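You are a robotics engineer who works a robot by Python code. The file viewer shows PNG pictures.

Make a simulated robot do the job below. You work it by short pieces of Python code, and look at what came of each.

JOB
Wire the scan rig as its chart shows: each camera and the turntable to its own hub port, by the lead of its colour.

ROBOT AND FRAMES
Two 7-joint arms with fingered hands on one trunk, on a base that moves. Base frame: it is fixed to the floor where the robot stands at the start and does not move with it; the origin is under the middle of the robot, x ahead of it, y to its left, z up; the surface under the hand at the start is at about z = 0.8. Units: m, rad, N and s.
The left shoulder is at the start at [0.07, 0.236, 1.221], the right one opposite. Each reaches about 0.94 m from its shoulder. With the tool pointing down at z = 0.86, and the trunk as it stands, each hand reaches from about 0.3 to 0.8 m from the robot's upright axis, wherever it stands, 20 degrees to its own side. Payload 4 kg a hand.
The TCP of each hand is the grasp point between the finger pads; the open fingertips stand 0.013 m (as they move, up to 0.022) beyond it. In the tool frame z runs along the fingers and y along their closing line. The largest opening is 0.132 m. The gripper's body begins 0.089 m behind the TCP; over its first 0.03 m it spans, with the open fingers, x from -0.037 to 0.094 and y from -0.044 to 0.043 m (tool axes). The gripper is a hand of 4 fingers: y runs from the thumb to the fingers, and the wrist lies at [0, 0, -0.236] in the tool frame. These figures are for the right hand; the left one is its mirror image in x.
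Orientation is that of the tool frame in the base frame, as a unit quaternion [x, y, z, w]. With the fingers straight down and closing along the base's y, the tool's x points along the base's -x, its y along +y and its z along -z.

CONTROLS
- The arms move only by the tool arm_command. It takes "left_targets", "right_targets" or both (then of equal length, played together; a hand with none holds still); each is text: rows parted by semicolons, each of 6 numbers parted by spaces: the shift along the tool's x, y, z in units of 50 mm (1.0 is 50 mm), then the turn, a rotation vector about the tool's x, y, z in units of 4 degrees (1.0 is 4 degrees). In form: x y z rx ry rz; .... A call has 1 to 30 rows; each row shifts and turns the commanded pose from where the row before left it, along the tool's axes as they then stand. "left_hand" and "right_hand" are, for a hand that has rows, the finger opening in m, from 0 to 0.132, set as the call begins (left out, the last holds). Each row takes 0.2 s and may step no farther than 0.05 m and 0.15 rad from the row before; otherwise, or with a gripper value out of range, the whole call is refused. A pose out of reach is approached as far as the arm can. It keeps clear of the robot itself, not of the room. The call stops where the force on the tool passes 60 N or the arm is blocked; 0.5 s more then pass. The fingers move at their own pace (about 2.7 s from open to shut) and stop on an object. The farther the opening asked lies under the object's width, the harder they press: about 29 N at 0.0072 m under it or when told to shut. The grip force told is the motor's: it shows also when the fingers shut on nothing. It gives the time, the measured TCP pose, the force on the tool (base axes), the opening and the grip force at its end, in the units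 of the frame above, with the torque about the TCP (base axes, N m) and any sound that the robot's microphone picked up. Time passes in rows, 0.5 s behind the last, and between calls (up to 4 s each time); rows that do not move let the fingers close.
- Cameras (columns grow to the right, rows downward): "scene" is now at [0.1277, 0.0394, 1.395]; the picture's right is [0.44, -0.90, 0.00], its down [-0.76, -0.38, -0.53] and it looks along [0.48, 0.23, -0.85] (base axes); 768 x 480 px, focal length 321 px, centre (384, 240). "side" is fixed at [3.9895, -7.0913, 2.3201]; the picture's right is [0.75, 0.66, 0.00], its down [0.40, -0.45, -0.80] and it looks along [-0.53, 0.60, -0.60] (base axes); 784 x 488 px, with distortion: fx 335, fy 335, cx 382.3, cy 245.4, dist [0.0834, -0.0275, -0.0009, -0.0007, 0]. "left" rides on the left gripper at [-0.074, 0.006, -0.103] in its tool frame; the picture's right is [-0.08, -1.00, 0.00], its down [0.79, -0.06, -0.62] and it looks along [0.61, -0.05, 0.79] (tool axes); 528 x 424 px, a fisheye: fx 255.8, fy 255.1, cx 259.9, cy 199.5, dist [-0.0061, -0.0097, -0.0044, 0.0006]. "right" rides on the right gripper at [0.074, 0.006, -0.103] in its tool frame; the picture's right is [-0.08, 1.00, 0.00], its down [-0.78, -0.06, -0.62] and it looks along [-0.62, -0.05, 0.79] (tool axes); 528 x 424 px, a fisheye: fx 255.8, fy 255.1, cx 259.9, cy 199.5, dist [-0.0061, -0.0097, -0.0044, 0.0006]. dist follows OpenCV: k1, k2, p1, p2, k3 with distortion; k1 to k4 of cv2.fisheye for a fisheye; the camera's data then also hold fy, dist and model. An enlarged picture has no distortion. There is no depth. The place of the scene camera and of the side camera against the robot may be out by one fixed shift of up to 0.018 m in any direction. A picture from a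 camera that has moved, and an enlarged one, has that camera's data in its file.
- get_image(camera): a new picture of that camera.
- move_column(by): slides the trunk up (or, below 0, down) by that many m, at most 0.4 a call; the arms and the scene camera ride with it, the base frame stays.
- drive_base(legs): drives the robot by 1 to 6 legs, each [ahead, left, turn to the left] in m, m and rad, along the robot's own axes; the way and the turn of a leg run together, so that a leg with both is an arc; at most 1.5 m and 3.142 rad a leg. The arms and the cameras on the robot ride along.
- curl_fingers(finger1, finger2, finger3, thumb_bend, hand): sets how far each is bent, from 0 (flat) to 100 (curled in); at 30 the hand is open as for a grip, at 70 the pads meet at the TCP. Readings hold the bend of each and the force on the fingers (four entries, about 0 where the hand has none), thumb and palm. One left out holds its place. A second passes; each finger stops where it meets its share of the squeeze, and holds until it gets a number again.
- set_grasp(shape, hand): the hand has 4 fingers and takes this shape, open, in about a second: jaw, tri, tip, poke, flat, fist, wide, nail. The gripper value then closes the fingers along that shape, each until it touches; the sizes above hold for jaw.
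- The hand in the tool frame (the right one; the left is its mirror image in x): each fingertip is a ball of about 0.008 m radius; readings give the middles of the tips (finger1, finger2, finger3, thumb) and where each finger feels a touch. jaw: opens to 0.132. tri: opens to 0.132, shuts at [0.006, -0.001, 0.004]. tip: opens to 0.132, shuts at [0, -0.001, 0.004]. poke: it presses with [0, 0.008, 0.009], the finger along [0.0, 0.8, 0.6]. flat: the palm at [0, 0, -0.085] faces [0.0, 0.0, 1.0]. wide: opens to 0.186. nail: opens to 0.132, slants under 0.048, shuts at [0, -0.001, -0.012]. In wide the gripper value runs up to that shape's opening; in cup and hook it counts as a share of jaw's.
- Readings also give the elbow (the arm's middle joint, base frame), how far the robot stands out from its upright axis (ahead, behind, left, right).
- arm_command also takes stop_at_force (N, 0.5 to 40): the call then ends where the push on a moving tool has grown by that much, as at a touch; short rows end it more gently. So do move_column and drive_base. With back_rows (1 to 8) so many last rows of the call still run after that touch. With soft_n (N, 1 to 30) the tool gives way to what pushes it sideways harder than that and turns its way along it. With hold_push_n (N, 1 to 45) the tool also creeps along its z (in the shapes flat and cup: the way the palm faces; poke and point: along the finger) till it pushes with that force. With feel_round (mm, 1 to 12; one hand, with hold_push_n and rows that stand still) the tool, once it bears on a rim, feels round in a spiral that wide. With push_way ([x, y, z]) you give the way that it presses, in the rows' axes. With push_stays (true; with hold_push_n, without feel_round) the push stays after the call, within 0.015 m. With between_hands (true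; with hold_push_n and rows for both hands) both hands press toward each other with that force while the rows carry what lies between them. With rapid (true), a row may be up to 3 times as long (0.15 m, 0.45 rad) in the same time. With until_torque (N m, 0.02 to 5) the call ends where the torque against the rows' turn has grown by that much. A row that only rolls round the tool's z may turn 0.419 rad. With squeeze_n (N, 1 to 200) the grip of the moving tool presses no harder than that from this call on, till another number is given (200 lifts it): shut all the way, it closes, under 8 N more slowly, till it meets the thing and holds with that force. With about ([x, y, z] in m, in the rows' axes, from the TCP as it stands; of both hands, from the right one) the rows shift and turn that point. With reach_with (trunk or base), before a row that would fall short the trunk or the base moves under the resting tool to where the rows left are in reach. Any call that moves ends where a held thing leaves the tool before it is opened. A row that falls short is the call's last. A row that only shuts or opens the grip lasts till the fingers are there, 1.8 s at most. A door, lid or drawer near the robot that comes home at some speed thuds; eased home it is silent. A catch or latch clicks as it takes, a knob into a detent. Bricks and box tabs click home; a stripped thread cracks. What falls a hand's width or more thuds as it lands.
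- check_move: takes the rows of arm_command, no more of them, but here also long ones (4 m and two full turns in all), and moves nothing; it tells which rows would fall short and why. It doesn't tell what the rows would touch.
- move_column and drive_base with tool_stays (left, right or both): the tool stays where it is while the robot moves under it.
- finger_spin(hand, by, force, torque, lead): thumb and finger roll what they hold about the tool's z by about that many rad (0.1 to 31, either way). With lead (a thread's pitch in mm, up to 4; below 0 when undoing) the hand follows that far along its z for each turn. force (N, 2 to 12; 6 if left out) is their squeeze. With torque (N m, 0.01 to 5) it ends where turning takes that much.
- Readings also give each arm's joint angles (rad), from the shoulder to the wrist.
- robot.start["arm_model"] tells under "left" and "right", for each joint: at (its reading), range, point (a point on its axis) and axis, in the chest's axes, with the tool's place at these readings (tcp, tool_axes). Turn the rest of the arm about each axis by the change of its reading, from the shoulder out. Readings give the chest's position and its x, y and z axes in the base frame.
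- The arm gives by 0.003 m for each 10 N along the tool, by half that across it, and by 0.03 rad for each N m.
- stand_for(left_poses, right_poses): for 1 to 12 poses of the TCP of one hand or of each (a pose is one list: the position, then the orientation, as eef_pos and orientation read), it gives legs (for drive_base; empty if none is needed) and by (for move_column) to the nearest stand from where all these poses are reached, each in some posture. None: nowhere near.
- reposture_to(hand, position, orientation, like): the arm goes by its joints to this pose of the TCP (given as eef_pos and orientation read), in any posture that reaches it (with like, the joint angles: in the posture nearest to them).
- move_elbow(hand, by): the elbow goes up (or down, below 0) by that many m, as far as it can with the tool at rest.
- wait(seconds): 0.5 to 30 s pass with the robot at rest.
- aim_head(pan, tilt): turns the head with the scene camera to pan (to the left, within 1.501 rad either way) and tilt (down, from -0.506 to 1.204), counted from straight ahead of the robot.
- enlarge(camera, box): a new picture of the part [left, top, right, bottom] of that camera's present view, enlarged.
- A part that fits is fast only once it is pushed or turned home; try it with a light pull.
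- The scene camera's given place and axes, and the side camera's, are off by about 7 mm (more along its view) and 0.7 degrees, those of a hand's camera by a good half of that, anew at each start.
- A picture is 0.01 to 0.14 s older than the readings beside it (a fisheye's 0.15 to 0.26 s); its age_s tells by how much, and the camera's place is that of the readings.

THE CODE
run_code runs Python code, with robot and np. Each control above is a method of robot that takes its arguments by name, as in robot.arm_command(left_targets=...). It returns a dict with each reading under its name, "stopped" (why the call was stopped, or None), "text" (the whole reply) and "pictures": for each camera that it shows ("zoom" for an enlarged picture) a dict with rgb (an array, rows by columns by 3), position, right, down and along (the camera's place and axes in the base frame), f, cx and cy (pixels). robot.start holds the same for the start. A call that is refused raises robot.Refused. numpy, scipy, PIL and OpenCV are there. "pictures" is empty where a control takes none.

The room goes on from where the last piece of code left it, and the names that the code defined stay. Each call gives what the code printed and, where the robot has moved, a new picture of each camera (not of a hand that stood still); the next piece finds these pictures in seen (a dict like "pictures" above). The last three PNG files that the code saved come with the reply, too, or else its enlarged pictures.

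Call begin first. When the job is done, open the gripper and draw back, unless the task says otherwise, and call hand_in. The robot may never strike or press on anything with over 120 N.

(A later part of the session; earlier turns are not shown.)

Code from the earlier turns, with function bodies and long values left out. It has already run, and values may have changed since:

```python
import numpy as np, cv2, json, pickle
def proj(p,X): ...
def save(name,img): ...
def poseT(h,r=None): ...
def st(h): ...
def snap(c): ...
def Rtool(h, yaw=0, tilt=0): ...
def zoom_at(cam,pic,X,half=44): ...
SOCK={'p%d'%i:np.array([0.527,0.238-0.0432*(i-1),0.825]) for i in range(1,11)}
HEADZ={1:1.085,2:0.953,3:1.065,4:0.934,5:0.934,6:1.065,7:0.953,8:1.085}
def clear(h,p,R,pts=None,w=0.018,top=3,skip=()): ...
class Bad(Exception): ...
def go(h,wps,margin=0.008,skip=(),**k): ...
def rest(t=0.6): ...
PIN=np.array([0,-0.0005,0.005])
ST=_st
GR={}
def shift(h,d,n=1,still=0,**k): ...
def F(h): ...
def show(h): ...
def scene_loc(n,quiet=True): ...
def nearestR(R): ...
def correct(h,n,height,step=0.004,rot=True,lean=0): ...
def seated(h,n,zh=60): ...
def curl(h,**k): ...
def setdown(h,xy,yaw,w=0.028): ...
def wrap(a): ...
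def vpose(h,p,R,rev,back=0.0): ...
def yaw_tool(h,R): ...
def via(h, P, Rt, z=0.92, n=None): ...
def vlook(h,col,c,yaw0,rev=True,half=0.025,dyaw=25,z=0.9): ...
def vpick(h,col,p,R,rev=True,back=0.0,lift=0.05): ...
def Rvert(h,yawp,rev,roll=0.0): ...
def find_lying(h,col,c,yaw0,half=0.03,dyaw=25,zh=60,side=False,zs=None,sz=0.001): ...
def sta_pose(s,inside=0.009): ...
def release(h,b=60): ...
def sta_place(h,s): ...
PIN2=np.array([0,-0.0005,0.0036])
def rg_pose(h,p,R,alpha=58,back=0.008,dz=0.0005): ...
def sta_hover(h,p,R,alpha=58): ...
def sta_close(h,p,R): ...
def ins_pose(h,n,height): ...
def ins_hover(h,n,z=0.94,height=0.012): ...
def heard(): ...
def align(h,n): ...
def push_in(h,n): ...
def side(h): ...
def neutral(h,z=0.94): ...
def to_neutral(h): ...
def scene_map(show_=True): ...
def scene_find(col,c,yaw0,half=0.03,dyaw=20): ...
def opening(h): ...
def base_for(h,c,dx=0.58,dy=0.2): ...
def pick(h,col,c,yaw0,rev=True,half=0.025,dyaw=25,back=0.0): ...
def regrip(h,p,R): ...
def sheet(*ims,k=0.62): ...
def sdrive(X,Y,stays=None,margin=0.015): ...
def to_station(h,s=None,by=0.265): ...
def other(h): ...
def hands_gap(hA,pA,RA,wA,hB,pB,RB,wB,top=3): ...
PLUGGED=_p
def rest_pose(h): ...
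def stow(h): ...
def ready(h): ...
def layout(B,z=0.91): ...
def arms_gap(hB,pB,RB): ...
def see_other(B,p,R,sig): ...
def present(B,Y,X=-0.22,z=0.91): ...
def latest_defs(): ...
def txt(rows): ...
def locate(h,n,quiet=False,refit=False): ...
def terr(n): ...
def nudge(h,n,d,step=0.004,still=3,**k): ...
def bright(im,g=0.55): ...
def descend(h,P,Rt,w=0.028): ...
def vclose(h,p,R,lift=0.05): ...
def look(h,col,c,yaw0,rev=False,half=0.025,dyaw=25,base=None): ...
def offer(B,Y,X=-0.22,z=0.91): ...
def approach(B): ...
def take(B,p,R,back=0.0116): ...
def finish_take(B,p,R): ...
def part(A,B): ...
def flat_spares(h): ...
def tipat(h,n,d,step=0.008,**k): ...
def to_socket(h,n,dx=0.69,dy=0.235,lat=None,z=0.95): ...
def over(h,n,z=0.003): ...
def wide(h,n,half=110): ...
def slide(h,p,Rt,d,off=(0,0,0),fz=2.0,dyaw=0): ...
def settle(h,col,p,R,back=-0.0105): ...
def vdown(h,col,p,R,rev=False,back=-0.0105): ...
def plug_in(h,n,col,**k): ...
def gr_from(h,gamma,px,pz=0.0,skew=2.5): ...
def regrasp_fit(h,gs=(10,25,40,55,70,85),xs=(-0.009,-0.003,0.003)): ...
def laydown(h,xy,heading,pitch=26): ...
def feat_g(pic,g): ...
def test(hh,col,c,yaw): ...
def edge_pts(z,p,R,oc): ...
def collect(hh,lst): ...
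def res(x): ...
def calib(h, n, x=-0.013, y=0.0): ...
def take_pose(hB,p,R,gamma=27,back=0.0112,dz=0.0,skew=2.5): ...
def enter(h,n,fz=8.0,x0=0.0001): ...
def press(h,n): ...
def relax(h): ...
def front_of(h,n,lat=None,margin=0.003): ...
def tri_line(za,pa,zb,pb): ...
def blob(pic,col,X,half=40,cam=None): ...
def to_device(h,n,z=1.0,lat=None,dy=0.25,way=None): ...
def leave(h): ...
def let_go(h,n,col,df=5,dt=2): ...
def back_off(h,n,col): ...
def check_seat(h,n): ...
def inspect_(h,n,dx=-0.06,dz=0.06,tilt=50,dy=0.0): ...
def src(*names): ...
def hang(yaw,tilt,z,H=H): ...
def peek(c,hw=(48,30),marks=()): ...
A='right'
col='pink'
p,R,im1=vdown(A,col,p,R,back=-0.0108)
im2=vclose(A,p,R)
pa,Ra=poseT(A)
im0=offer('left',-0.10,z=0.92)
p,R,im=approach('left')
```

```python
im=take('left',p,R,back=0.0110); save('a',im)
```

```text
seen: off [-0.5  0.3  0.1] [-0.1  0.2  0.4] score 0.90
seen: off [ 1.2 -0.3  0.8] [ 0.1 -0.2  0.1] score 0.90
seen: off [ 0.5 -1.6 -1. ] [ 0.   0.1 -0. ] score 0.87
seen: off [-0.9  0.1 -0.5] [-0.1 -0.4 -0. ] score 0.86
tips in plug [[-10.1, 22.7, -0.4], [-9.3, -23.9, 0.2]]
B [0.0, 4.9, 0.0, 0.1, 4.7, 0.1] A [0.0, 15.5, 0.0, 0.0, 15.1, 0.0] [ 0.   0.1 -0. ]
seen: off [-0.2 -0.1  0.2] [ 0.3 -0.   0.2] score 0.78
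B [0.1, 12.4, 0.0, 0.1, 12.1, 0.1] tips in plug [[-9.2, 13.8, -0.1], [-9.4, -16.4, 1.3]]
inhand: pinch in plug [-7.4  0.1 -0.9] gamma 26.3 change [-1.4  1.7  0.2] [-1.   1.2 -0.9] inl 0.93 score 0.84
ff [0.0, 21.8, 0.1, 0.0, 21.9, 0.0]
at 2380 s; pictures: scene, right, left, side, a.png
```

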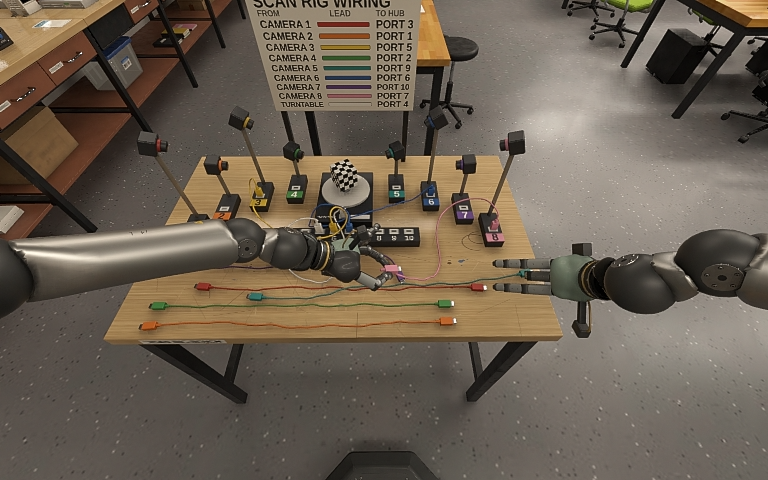

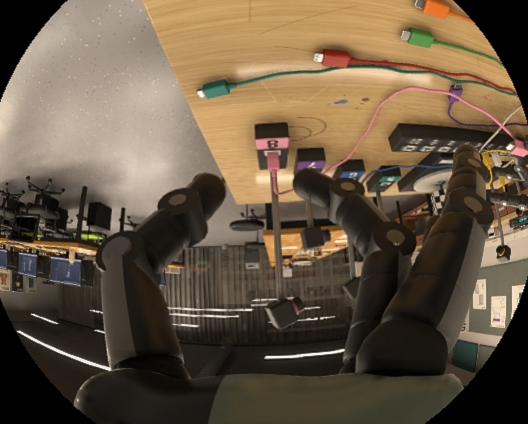

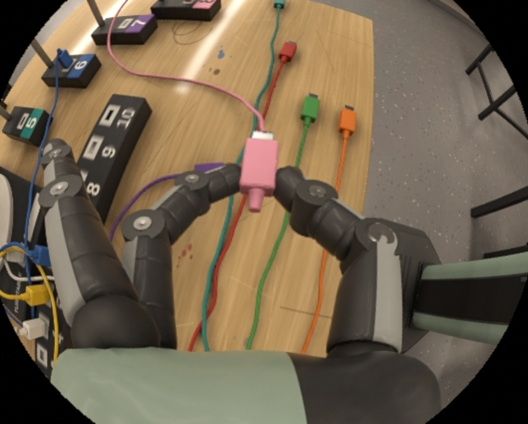

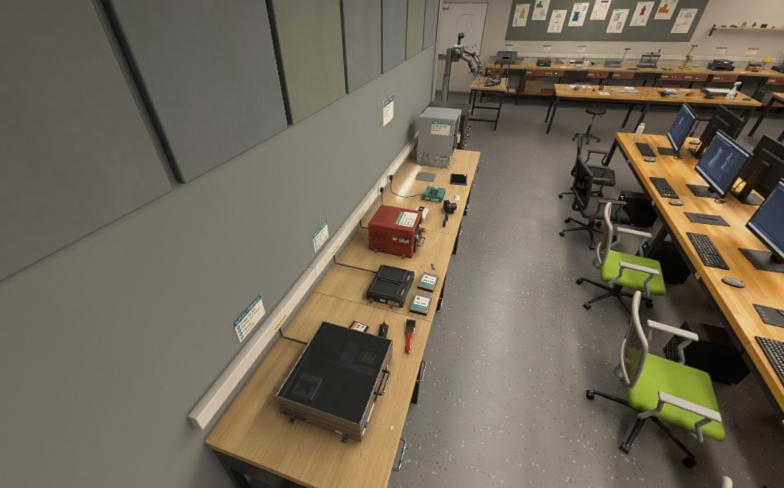

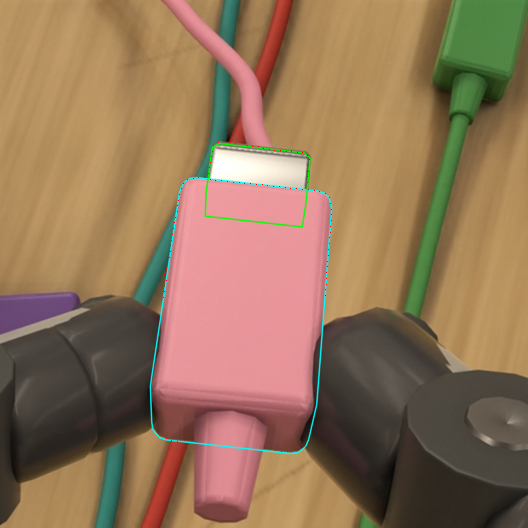

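```python
h='left'; n='p7'
def lift_to(h,n,z=1.22,xb=0.075,yb=0.0,dx=0.69,dy=0.235,y1=None):
    s=side(h); p,R=poseT(h); y1=SOCK[n][1] if y1 is None else y1
    go(h,[(np.r_[p[0]+0.02,(p[1]+y1)/2,1.0],Rtool(h,-30*s,45))],step=0.015,stop_at_force=2.5)
    X,Y=base_for(h,SOCK[n],dx,dy); sdrive(X,Y,stays=h); P,Rt=ins_pose(h,n,0.0)
    go(h,[(np.r_[0.41,y1,z],Rt),(np.r_[P[0]+xb,P[1]+yb,z],Rt)],step=0.015,stop_at_force=2.0); rest(1.5)
    return P,Rt
P,Rt=lift_to(h,n,z=1.24,yb=-0.01); st(h); save('a',peek([0.55,-0.2,0.9],(128,80)))
```

```text
left p [ 0.5968 -0.0393  1.2405] z [ 0.4425 -0.0698 -0.894 ] y [-0.0243 -0.9975  0.0659] w 0.1076 gf 21.9 F [-0.  -0.1 -0.4] q [2.047, 0.476, -2.021, 1.173, -1.114, 0.232, 0.747] elb [0.19 0.1  1.51]
at 2409 s; pictures: scene, right, left, side, a.png
```

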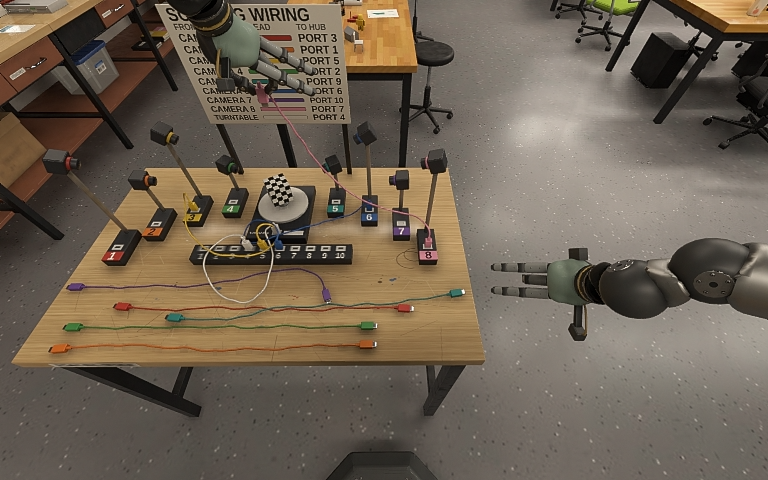

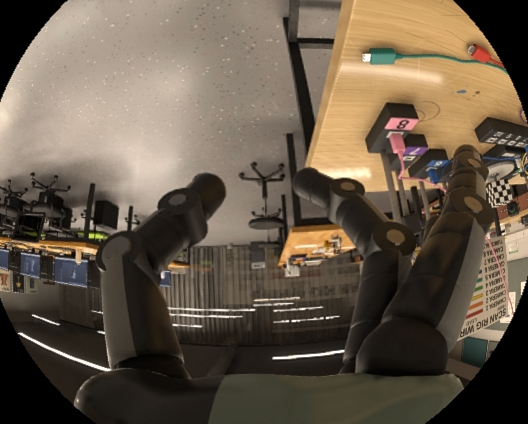

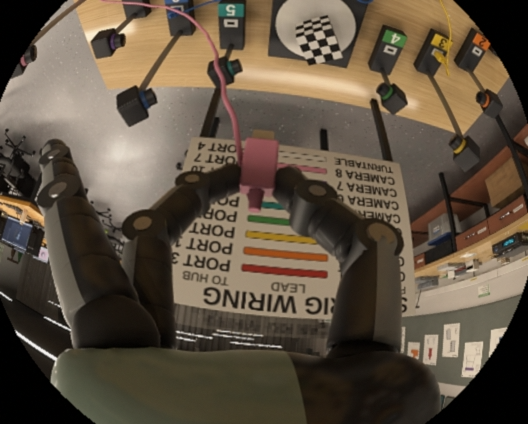

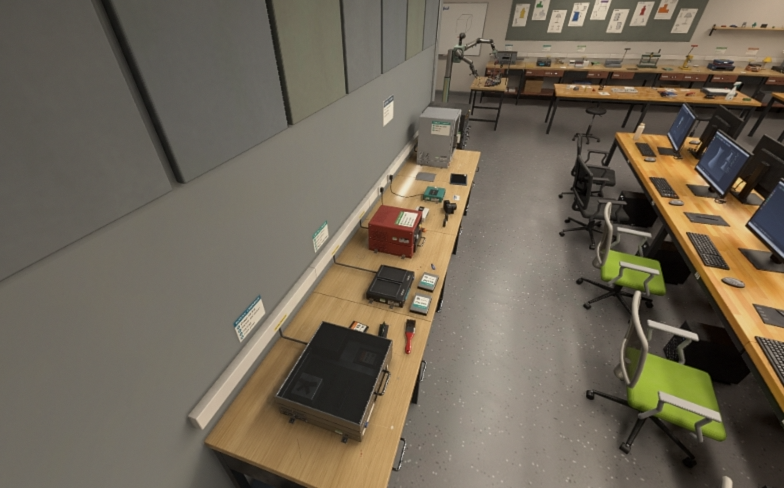

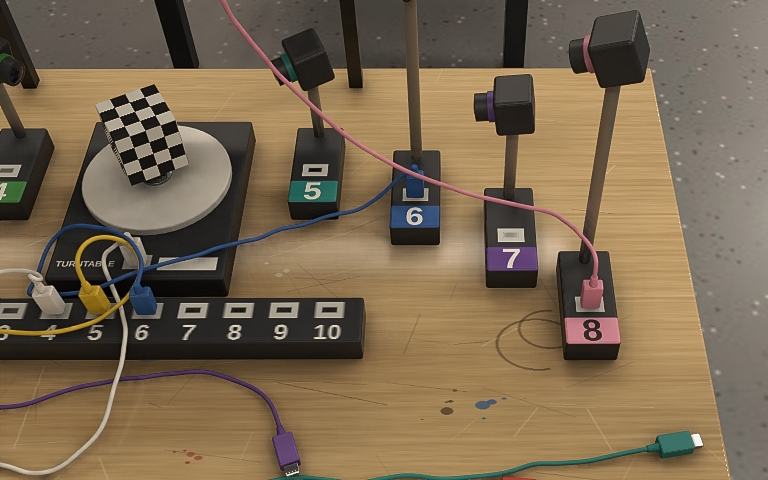

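```python
go(h,[(np.r_[P[0]+0.075,P[1]-0.01,1.06],Rt),(np.r_[P[0]+0.06,P[1]-0.01,0.97],Rt)],step=0.012,stop_at_force=2.0); rest(1); st(h); save('a',peek([0.55,-0.2,0.85],(96,60)))
```

```text
left p [ 0.5784 -0.0401  0.9668] z [ 0.4421 -0.0722 -0.894 ] y [-0.0267 -0.9974  0.0674] w 0.1076 gf 21.6 F [-0.3 -0.1 -0.1] q [1.599, 0.511, -2.087, 1.218, -0.716, -0.077, 0.759] elb [0.22 0.12 1.37]
at 2421 s; pictures: scene, left, side, a.png
```

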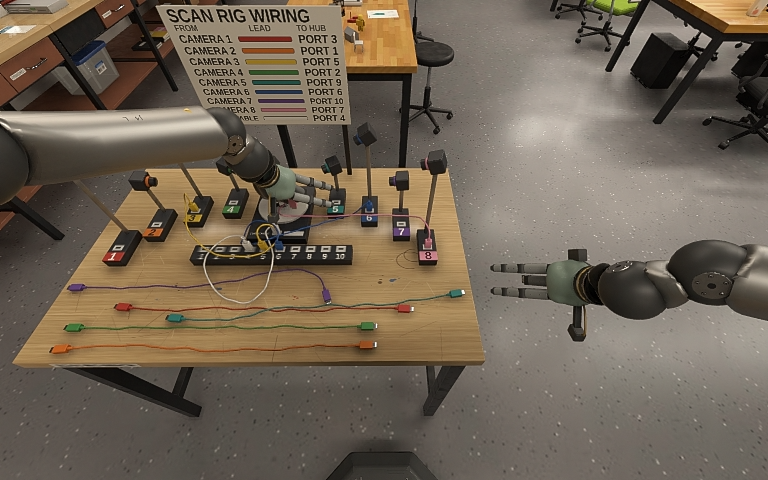

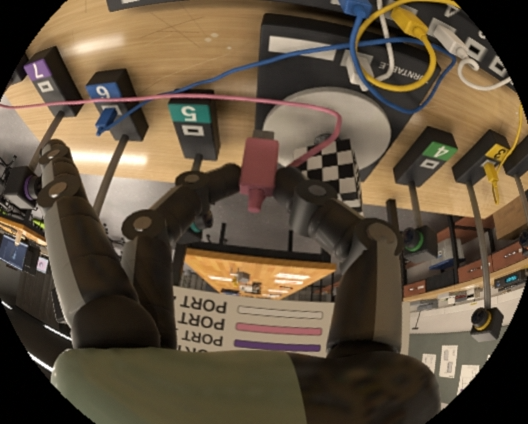

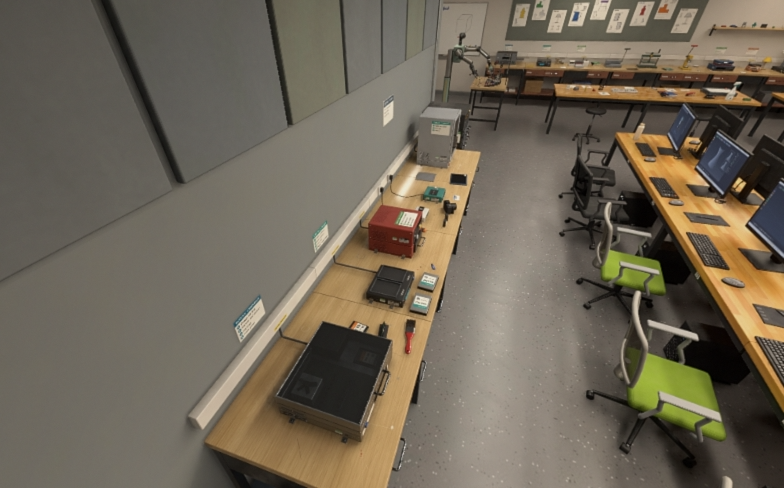

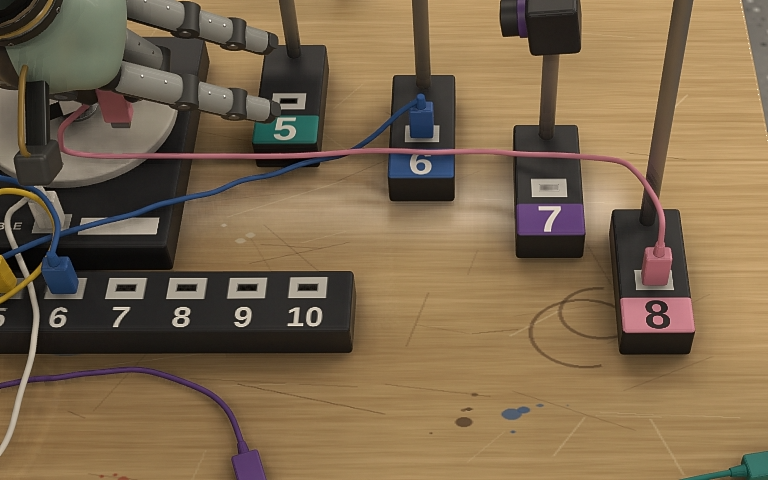

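```python
go(h,[(np.r_[P[0]-0.01,P[1]-0.025,0.955],Rt)],step=0.012,stop_at_force=2.0)
im=front_of(h,n,-0.022); sheet(im,wide(h,n),k=0.9); save('b',peek([0.55,-0.15,0.85],(96,60)))
```

```text
clear at seat [(-0.0012, 'boot_p6', 'thumb'), (0.0006, 'plug_p6', 'thumb'), (0.0122, 'hub', 'thumb')]
tip err [-19.3   0.1   8.9] turn [-0.3 -0.  -0.1] plug inl 0.93 sock inl 0.91 F [-0.2 -0.1 -0.2]
at 2429 s; pictures: scene, left, side, a.png, b.png
```

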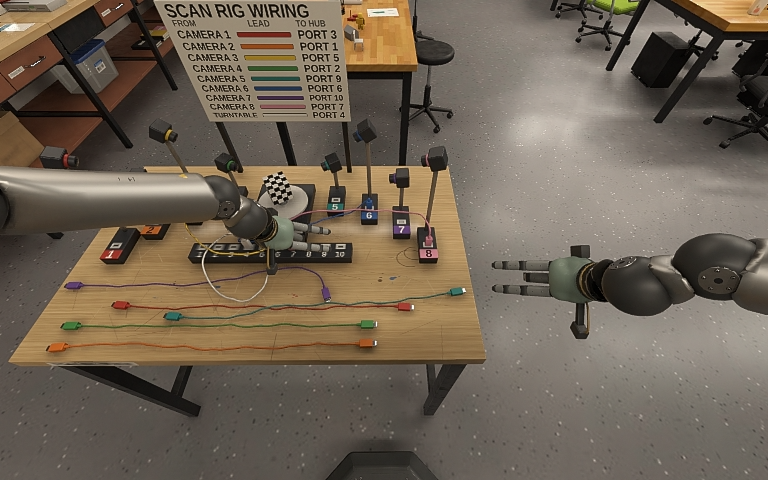

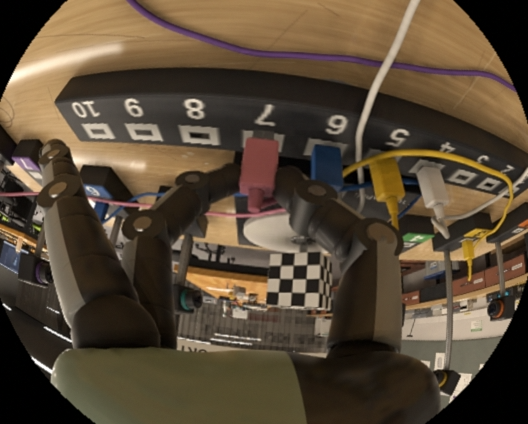

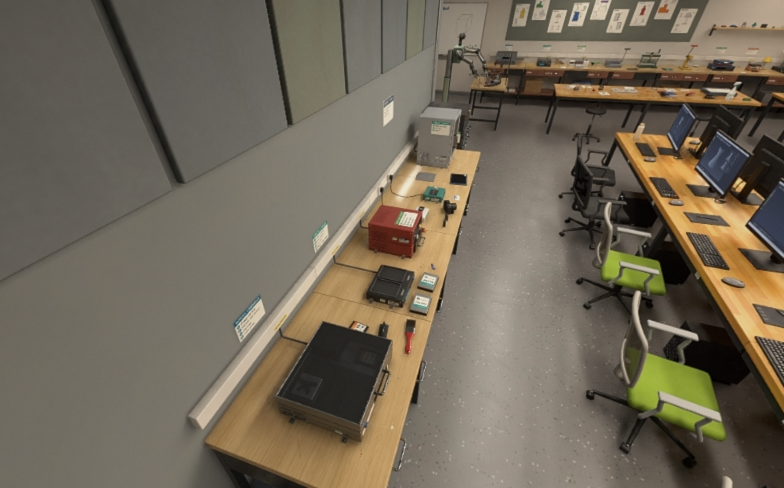

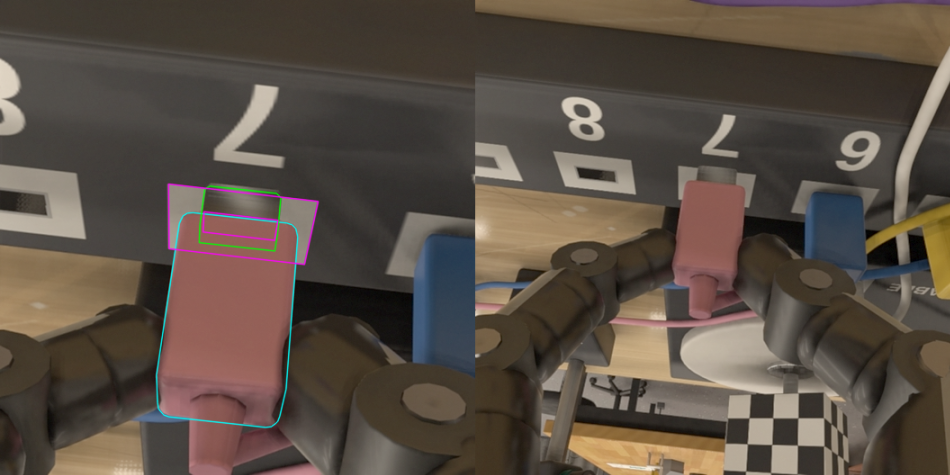

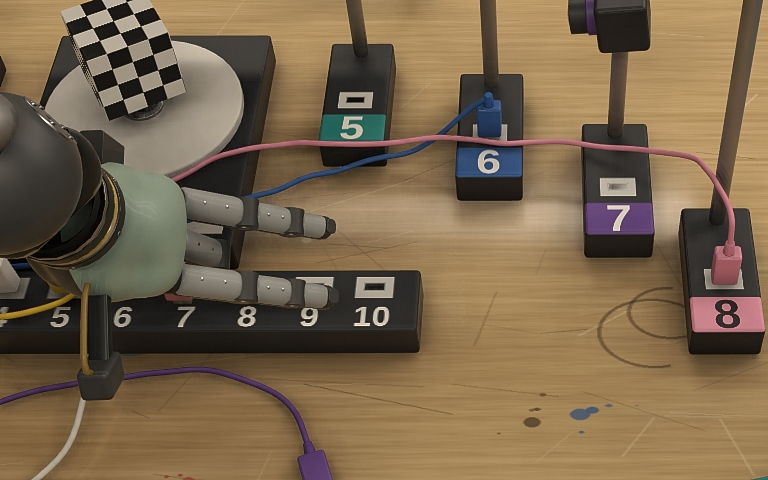

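```python
calib(h,n); im=over(h,n); show(h); sheet(im,wide(h,n),k=0.9)
```

```text
touch [-0.2, -0.4, -0.2, -0.0, 0.6, 2.0] tip [-13.4  -0.9   0.8] -> along ray 1.7 mm
tip err [-11.5  -0.7   3.3] turn [-0.3 -0.  -0.1] plug inl 0.69 sock inl 0.85 F [ 0.  -0.   0.2]
tip err [ 0.3 -0.1  5.9] turn [-0.3 -0.  -0. ] plug inl 0.54 sock inl 0.93 F [-0.4 -0.4 -0.1]
tip err [-0.7 -0.4  2.8] turn [-0.3 -0.  -0.1] plug inl 0.58 sock inl 0.95 F [-0.   0.1  0.2]
left fingers w 0.1075 bend [0.0, 67.0, 3.0, 65.0] ff [0.0, 22.5, 0.0, 0.1, 22.4, 0.0] tips [[-0.0226, 0.1039, -0.0133], [0.0004, 0.013, 0.0047], [0.0226, 0.0996, -0.0096], [-0.0001, -0.016, 0.0029]]
at 2444 s; pictures: scene, left, side, a.png
```

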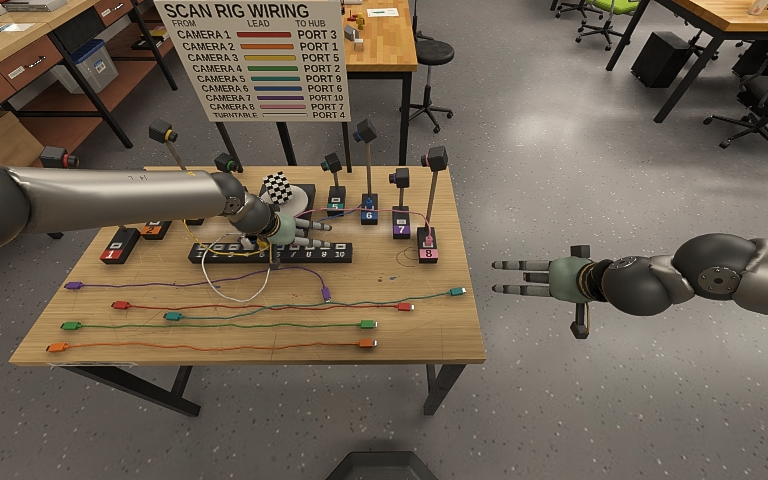

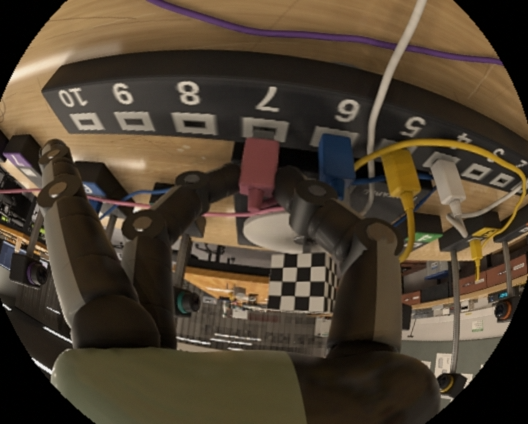

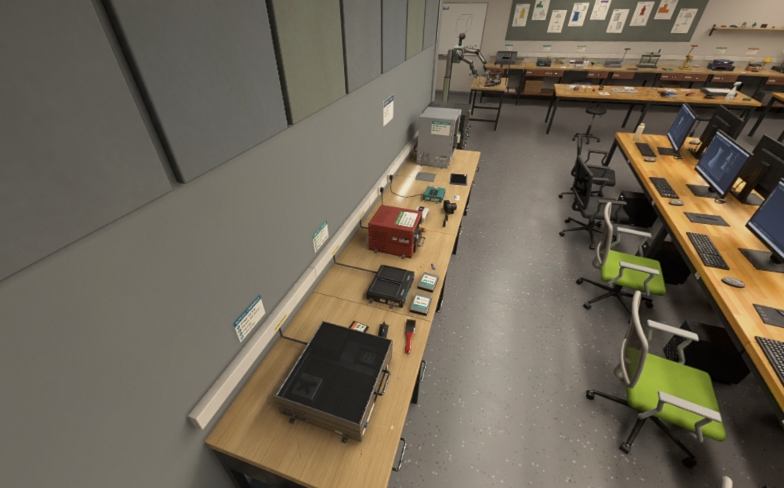

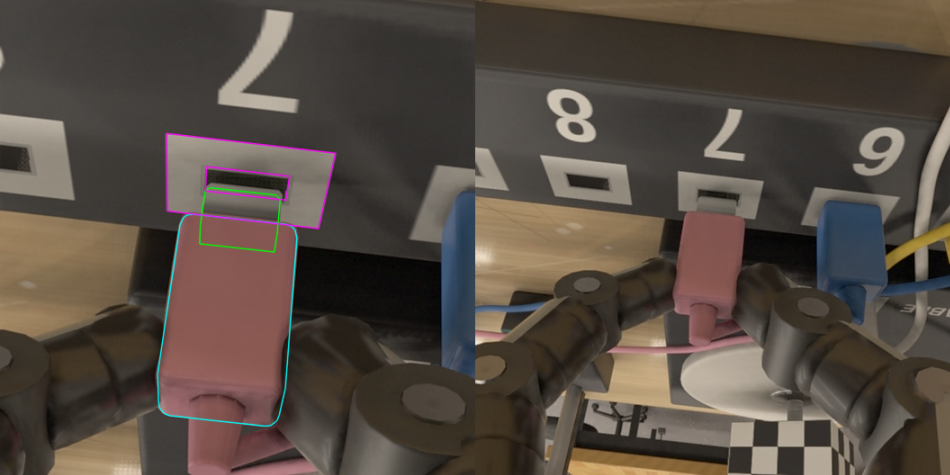

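```python
im0=enter(h,n,x0=0.0004); im1=press(h,n); im2=let_go(h,n,'pink'); sheet(im0,im1,bright(im2,0.7),k=0.7)
```

```text
tip err [1.  0.3 1.6] turn [-0.3 -0.  -0.1] plug inl 0.62 sock inl 0.83 F [-0.5 -0.4  0.2]
[0.6, 2.0, 2.7, 3.1, 4.4, 4.6, 5.8, 7.5, 7.4, 8.6]
tip err [-0.9 -0.2 -4. ] turn [-0.5  3.6  0.1] plug inl 0.76 sock inl 0.82 F [-0.5 -0.2  8.4]
  > heard: snap
[9.7, 8.2, 7.6, 'snap', 9.7, 10.1, 11.7, 13.7, 15.8] F [-2.4 -0.5 15.8]
tip err [-1.2 -0.1 -8.6] turn [-0.2  4.   0.3] plug inl 0.90 sock inl 0.98 F [-2.8  0.1 15.5]
relaxed [-1.  -1.5  0.9]
released ff [0.1, 0.0, 0.0, 0.0, 4.7, 0.0] open 0.0235 F [-1.2 -3.1  3.5]
released ff [0.0, 0.1, 0.0, 0.0, 4.7, 0.1] open 0.0235 F [-0.1 -3.1  4. ]
released ff [0.0, 0.0, 0.1, 0.0, 4.0, 0.0] open 0.0239 F [ 0.4 -1.7  3.6]
released ff [0.0, 0.0, 0.0, 0.1, 4.6, 0.0] open 0.0224 F [ 0.1 -0.8  3.3]
Traceback (most recent call last):
  File "code219", line 1, in <module>
    im0=enter(h,n,x0=0.0004); im1=press(h,n); im2=let_go(h,n,'pink'); sheet(im0,im1,bright(im2,0.7),k=0.7)
                                                  ~~~~~~^^^^^^^^^^^^
Bad: still touching
at 2470 s; pictures: scene, left, side, 2773_zoom.png, 2786_zoom.png, 2796_zoom.png
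```

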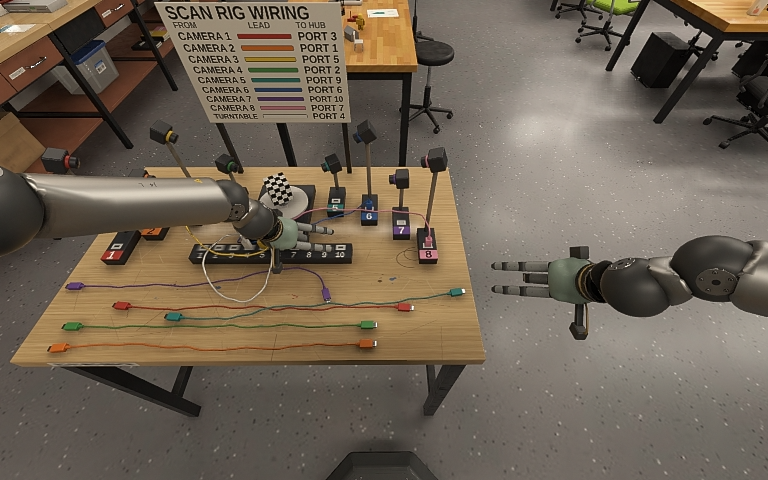

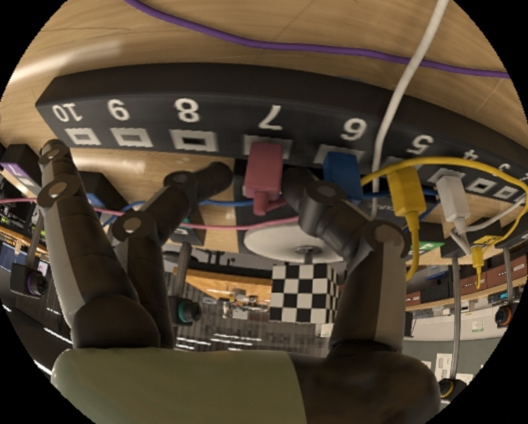

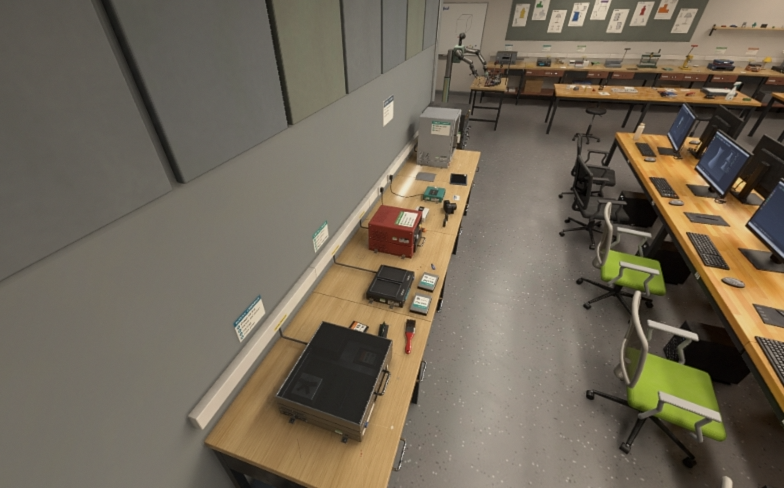

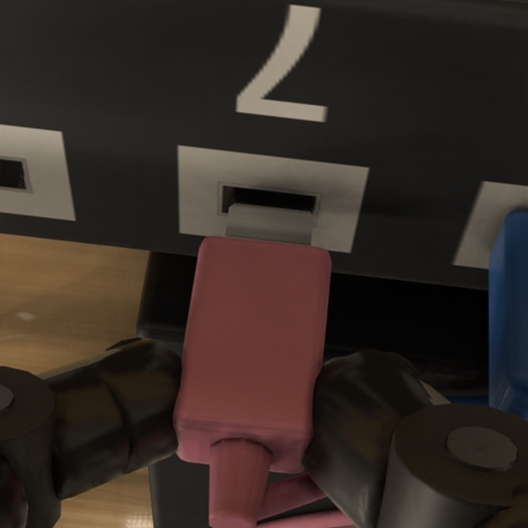

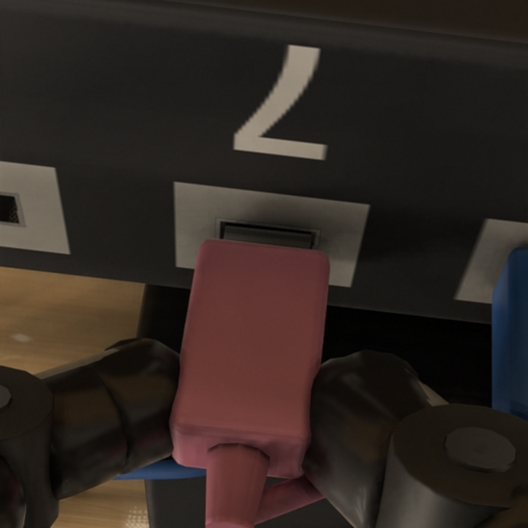

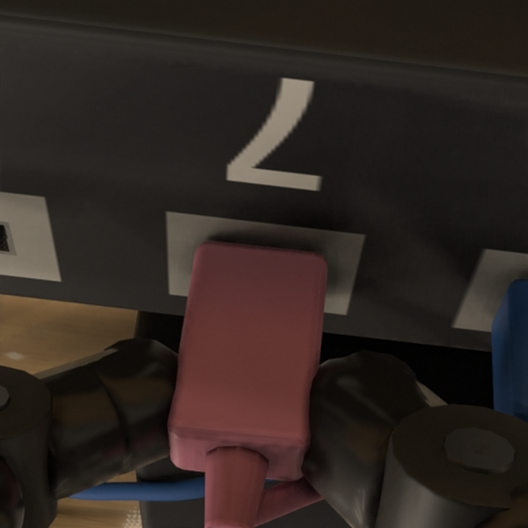

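```python
for i in range(4):
    shift(h,[-0.001,0,0.001],1,3); ff=ST['r'][h+'_finger forces']; print(ff,F(h).round(1))
    if max(ff)<1.0: break
save('a',wide(h,n,70))
```

```text
[0.0, 0.0, 0.0, 0.0, 0.6, 0.1] [-0.1 -0.   0.5]
at 2472 s; pictures: scene, side, a.png
```

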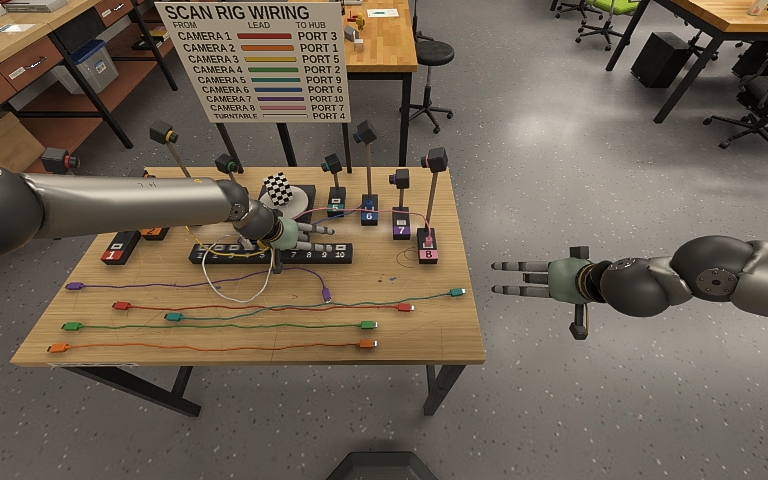

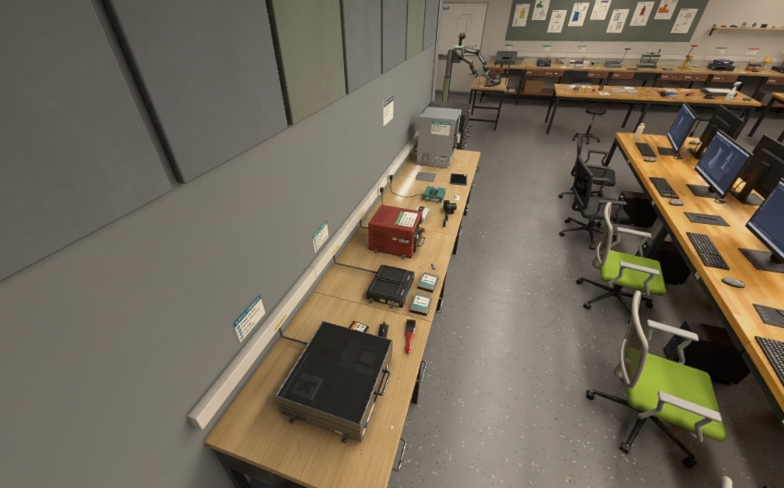

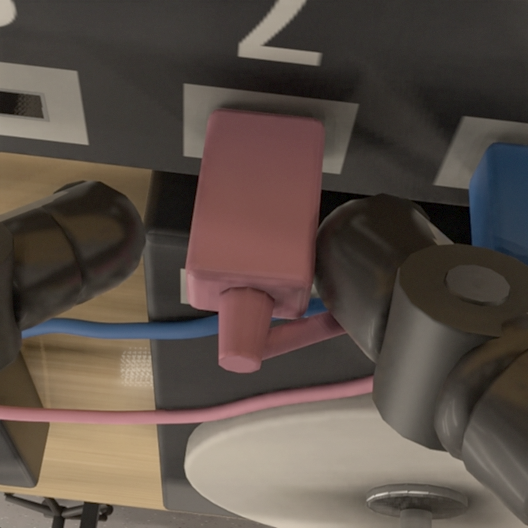

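```python
code='''
def back_off(h,n,col):
    for i in range(5):
        ff=ST['r'][h+'_finger forces']; f=F(h); print('released ff',ff,'open %.4f'%opening(h),'F',f.round(1))
        if max(ff)<1.5: break
        shift(h,[-0.0007,0.0008*np.sign(f[1])*(abs(f[1])>1.5),0.001*(f[2]>1.5)],1,3)
    if max(ST['r'][h+'_finger forces'])>3: raise Bad('still touching')
    shift(h,[-0.013,0,0.003],4,1,stop_at_force=4); print(F(h).round(1),end=' '); shift(h,[-0.012,0,0.012],3,3,stop_at_force=3); print(F(h).round(1))
    del PLUGGED[n]; im=seated(h,n); PLUGGED[n]=col
    r=shift(h,[-0.025,0,0.05],8,1,stop_at_force=2)
    if r['stopped']: raise Bad('caught while leaving')
    return im
def lift_to(h,n,z=1.22,xb=0.075,yb=0.0,dx=0.69,dy=0.235,y1=None):
    s=side(h); p,R=poseT(h); y1=SOCK[n][1] if y1 is None else y1
    go(h,[(np.r_[p[0]+0.02,(p[1]+y1)/2,1.0],Rtool(h,-30*s,45))],step=0.015,stop_at_force=2.5)
    X,Y=base_for(h,SOCK[n],dx,dy); sdrive(X,Y,stays=h); P,Rt=ins_pose(h,n,0.0)
    go(h,[(np.r_[0.41,y1,z],Rt),(np.r_[P[0]+xb,P[1]+yb,z],Rt)],step=0.015,stop_at_force=2.0); rest(1.5)
    return P,Rt
def peek(c,hw=(48,30),marks=()):
    sc=snap('scene'); z=zoom_at('scene',sc,c,hw); im=z['rgb'].copy()
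    for P in marks:
        u=proj(z,np.array(P))[0]; cv2.drawMarker(im,(int(u[0]),int(u[1])),(255,255,255),0,12)
    return im
'''
open('lib53.py','w').write(code); exec(code)
shift(h,[-0.001,0.001,0.0015],1,3); im=back_off(h,n,'pink'); save('a',bright(im,0.7)); leave(h); stow(h); print(PLUGGED)
```

```text
released ff [0.0, 0.1, 0.0, 0.1, 0.2, 0.1] open 0.0240 F [-0.1  0.5  0.3]
[-0.3  0.5 -0.4] [-0.1 -0.   0.2]
seated p7 gap mm 0.36 inl 0.96 0.90
{'tt': 'white', 'c3': 'yellow', 'c6': 'blue', 'p5': 'yellow', 'p4': 'white', 'p6': 'blue', 'c8': 'pink', 'p7': 'pink'}
at 2487 s; pictures: scene, left, side, a.png
```

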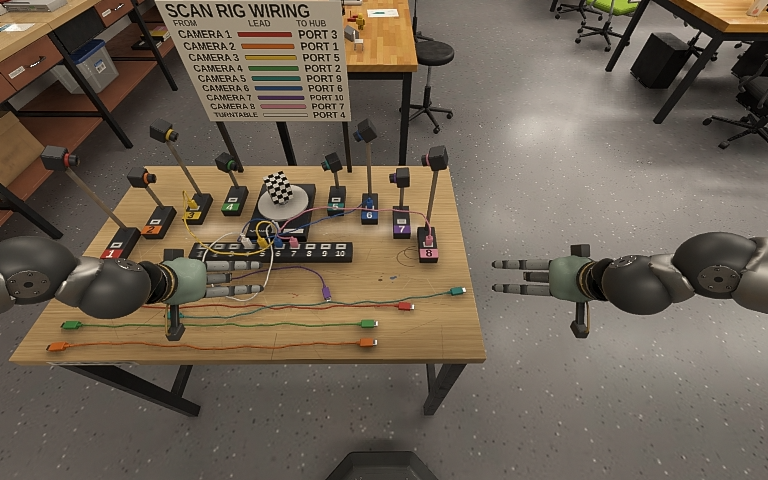

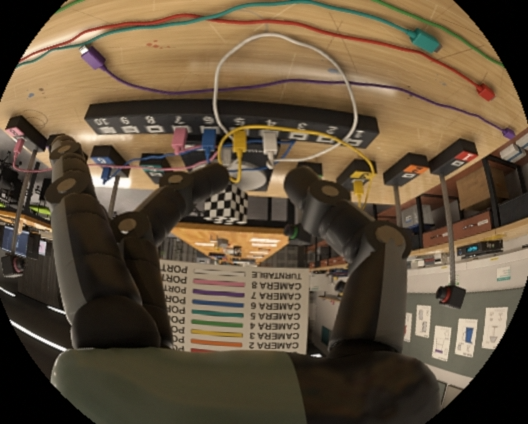

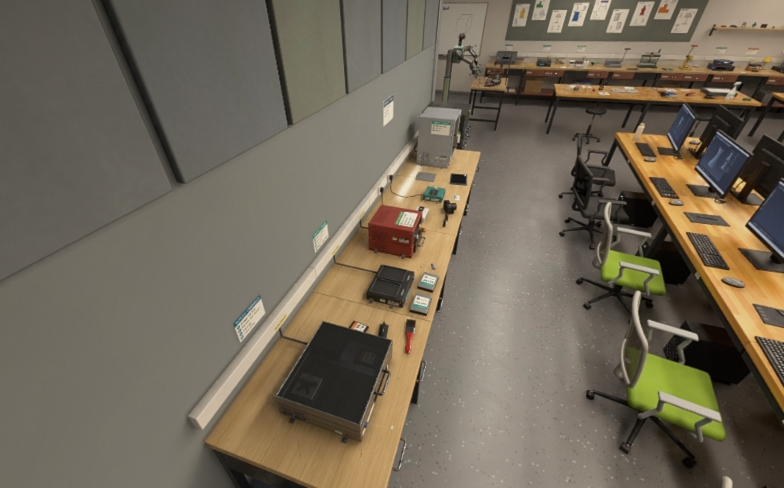

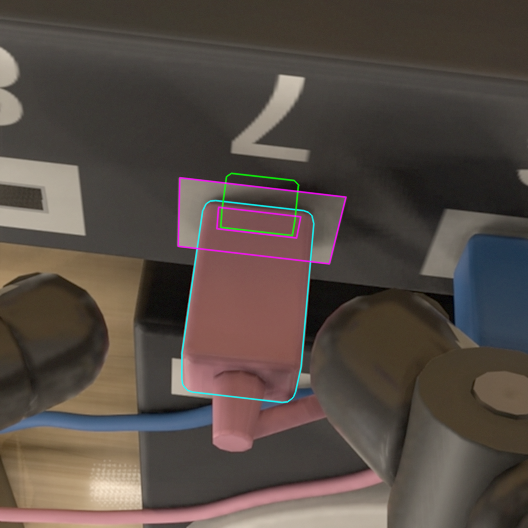

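```python
src('hand_spheres','chain','opening','gr_from')
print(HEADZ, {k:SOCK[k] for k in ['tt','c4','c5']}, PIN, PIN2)
GRs=dict(GR)
for h,n in [('right','c5'),('left','c5'),('left','c4'),('right','c4'),('right','c7'),('left','c7'),('left','c2'),('left','c1')]:
    GR[h]=gr_from(h,26.5,-0.009); P,Rt=ins_pose(h,n,0.0); print(h,n,clear(h,P-[0,0,0.009],Rt,w=0.013,top=5))
GR.update(GRs)
save('a',peek([0.70,-0.05,0.86],(64,40)))
```

```text
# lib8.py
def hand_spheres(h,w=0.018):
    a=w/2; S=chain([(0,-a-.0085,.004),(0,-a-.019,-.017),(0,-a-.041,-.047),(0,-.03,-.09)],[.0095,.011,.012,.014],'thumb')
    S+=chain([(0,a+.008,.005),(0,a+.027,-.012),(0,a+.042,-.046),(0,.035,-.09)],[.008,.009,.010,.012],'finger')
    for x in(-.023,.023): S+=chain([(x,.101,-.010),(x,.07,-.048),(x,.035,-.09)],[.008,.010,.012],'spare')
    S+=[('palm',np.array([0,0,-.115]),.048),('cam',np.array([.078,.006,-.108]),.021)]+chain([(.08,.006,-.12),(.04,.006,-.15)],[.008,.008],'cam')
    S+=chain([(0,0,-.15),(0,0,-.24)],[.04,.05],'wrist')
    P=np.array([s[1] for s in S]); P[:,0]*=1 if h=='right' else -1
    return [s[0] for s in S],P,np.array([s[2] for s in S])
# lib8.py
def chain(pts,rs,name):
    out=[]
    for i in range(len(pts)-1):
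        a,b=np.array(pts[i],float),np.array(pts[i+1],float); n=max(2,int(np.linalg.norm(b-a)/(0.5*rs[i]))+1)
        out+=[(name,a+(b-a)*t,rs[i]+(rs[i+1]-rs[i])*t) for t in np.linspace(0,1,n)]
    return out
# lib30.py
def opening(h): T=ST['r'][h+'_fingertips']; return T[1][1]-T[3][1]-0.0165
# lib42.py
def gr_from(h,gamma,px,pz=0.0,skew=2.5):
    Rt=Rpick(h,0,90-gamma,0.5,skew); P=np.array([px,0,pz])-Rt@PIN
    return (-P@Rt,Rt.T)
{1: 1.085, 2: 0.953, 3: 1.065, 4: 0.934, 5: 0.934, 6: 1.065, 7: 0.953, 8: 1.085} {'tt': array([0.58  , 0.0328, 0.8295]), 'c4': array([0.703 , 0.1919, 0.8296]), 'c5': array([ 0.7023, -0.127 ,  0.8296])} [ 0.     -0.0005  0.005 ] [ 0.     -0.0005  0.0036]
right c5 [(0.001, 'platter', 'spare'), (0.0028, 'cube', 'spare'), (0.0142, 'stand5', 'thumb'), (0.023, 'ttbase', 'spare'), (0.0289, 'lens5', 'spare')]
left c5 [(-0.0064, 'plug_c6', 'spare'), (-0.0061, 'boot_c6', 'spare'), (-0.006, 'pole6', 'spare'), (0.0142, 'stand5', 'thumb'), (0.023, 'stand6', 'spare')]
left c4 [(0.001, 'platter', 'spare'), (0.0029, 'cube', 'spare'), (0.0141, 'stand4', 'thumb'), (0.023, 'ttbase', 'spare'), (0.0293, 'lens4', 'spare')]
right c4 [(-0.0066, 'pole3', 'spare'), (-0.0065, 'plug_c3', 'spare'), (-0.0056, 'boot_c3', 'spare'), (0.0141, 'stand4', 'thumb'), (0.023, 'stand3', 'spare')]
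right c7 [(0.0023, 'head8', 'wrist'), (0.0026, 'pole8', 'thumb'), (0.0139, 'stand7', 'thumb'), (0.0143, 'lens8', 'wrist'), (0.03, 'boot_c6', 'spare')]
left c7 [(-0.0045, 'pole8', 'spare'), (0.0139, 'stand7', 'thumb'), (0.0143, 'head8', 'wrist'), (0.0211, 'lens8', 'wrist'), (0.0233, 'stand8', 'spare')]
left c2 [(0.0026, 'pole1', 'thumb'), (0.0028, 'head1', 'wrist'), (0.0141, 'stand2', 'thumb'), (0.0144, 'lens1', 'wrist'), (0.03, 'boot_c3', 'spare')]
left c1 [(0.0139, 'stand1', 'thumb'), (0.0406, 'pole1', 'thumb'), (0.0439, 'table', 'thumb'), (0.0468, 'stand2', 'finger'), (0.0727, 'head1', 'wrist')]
at 2487 s; pictures: a.png
```

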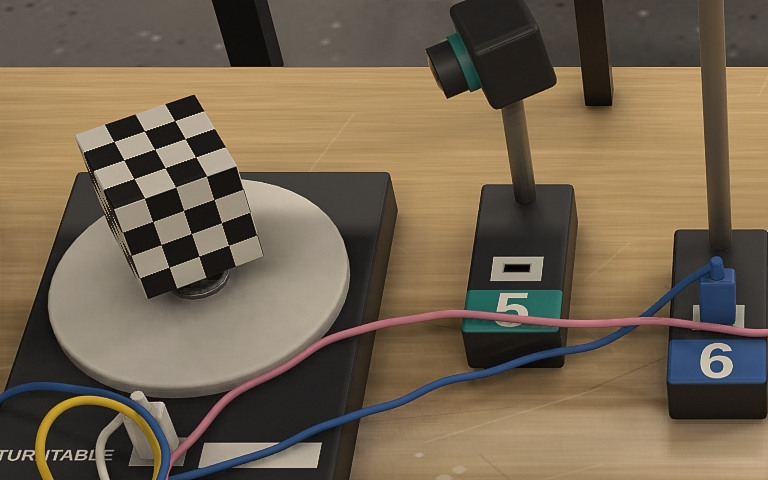

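```python
A='left'; col='teal'
p,R,im=look(A,col,(0.332,0.236),82,half=0.03); save('a',im)
```

```text
teal p [0.3289 0.236  0.8051] yaw 84.7 inl 0.92 score 0.89
at 2497 s; pictures: scene, right, left, side, a.png
```

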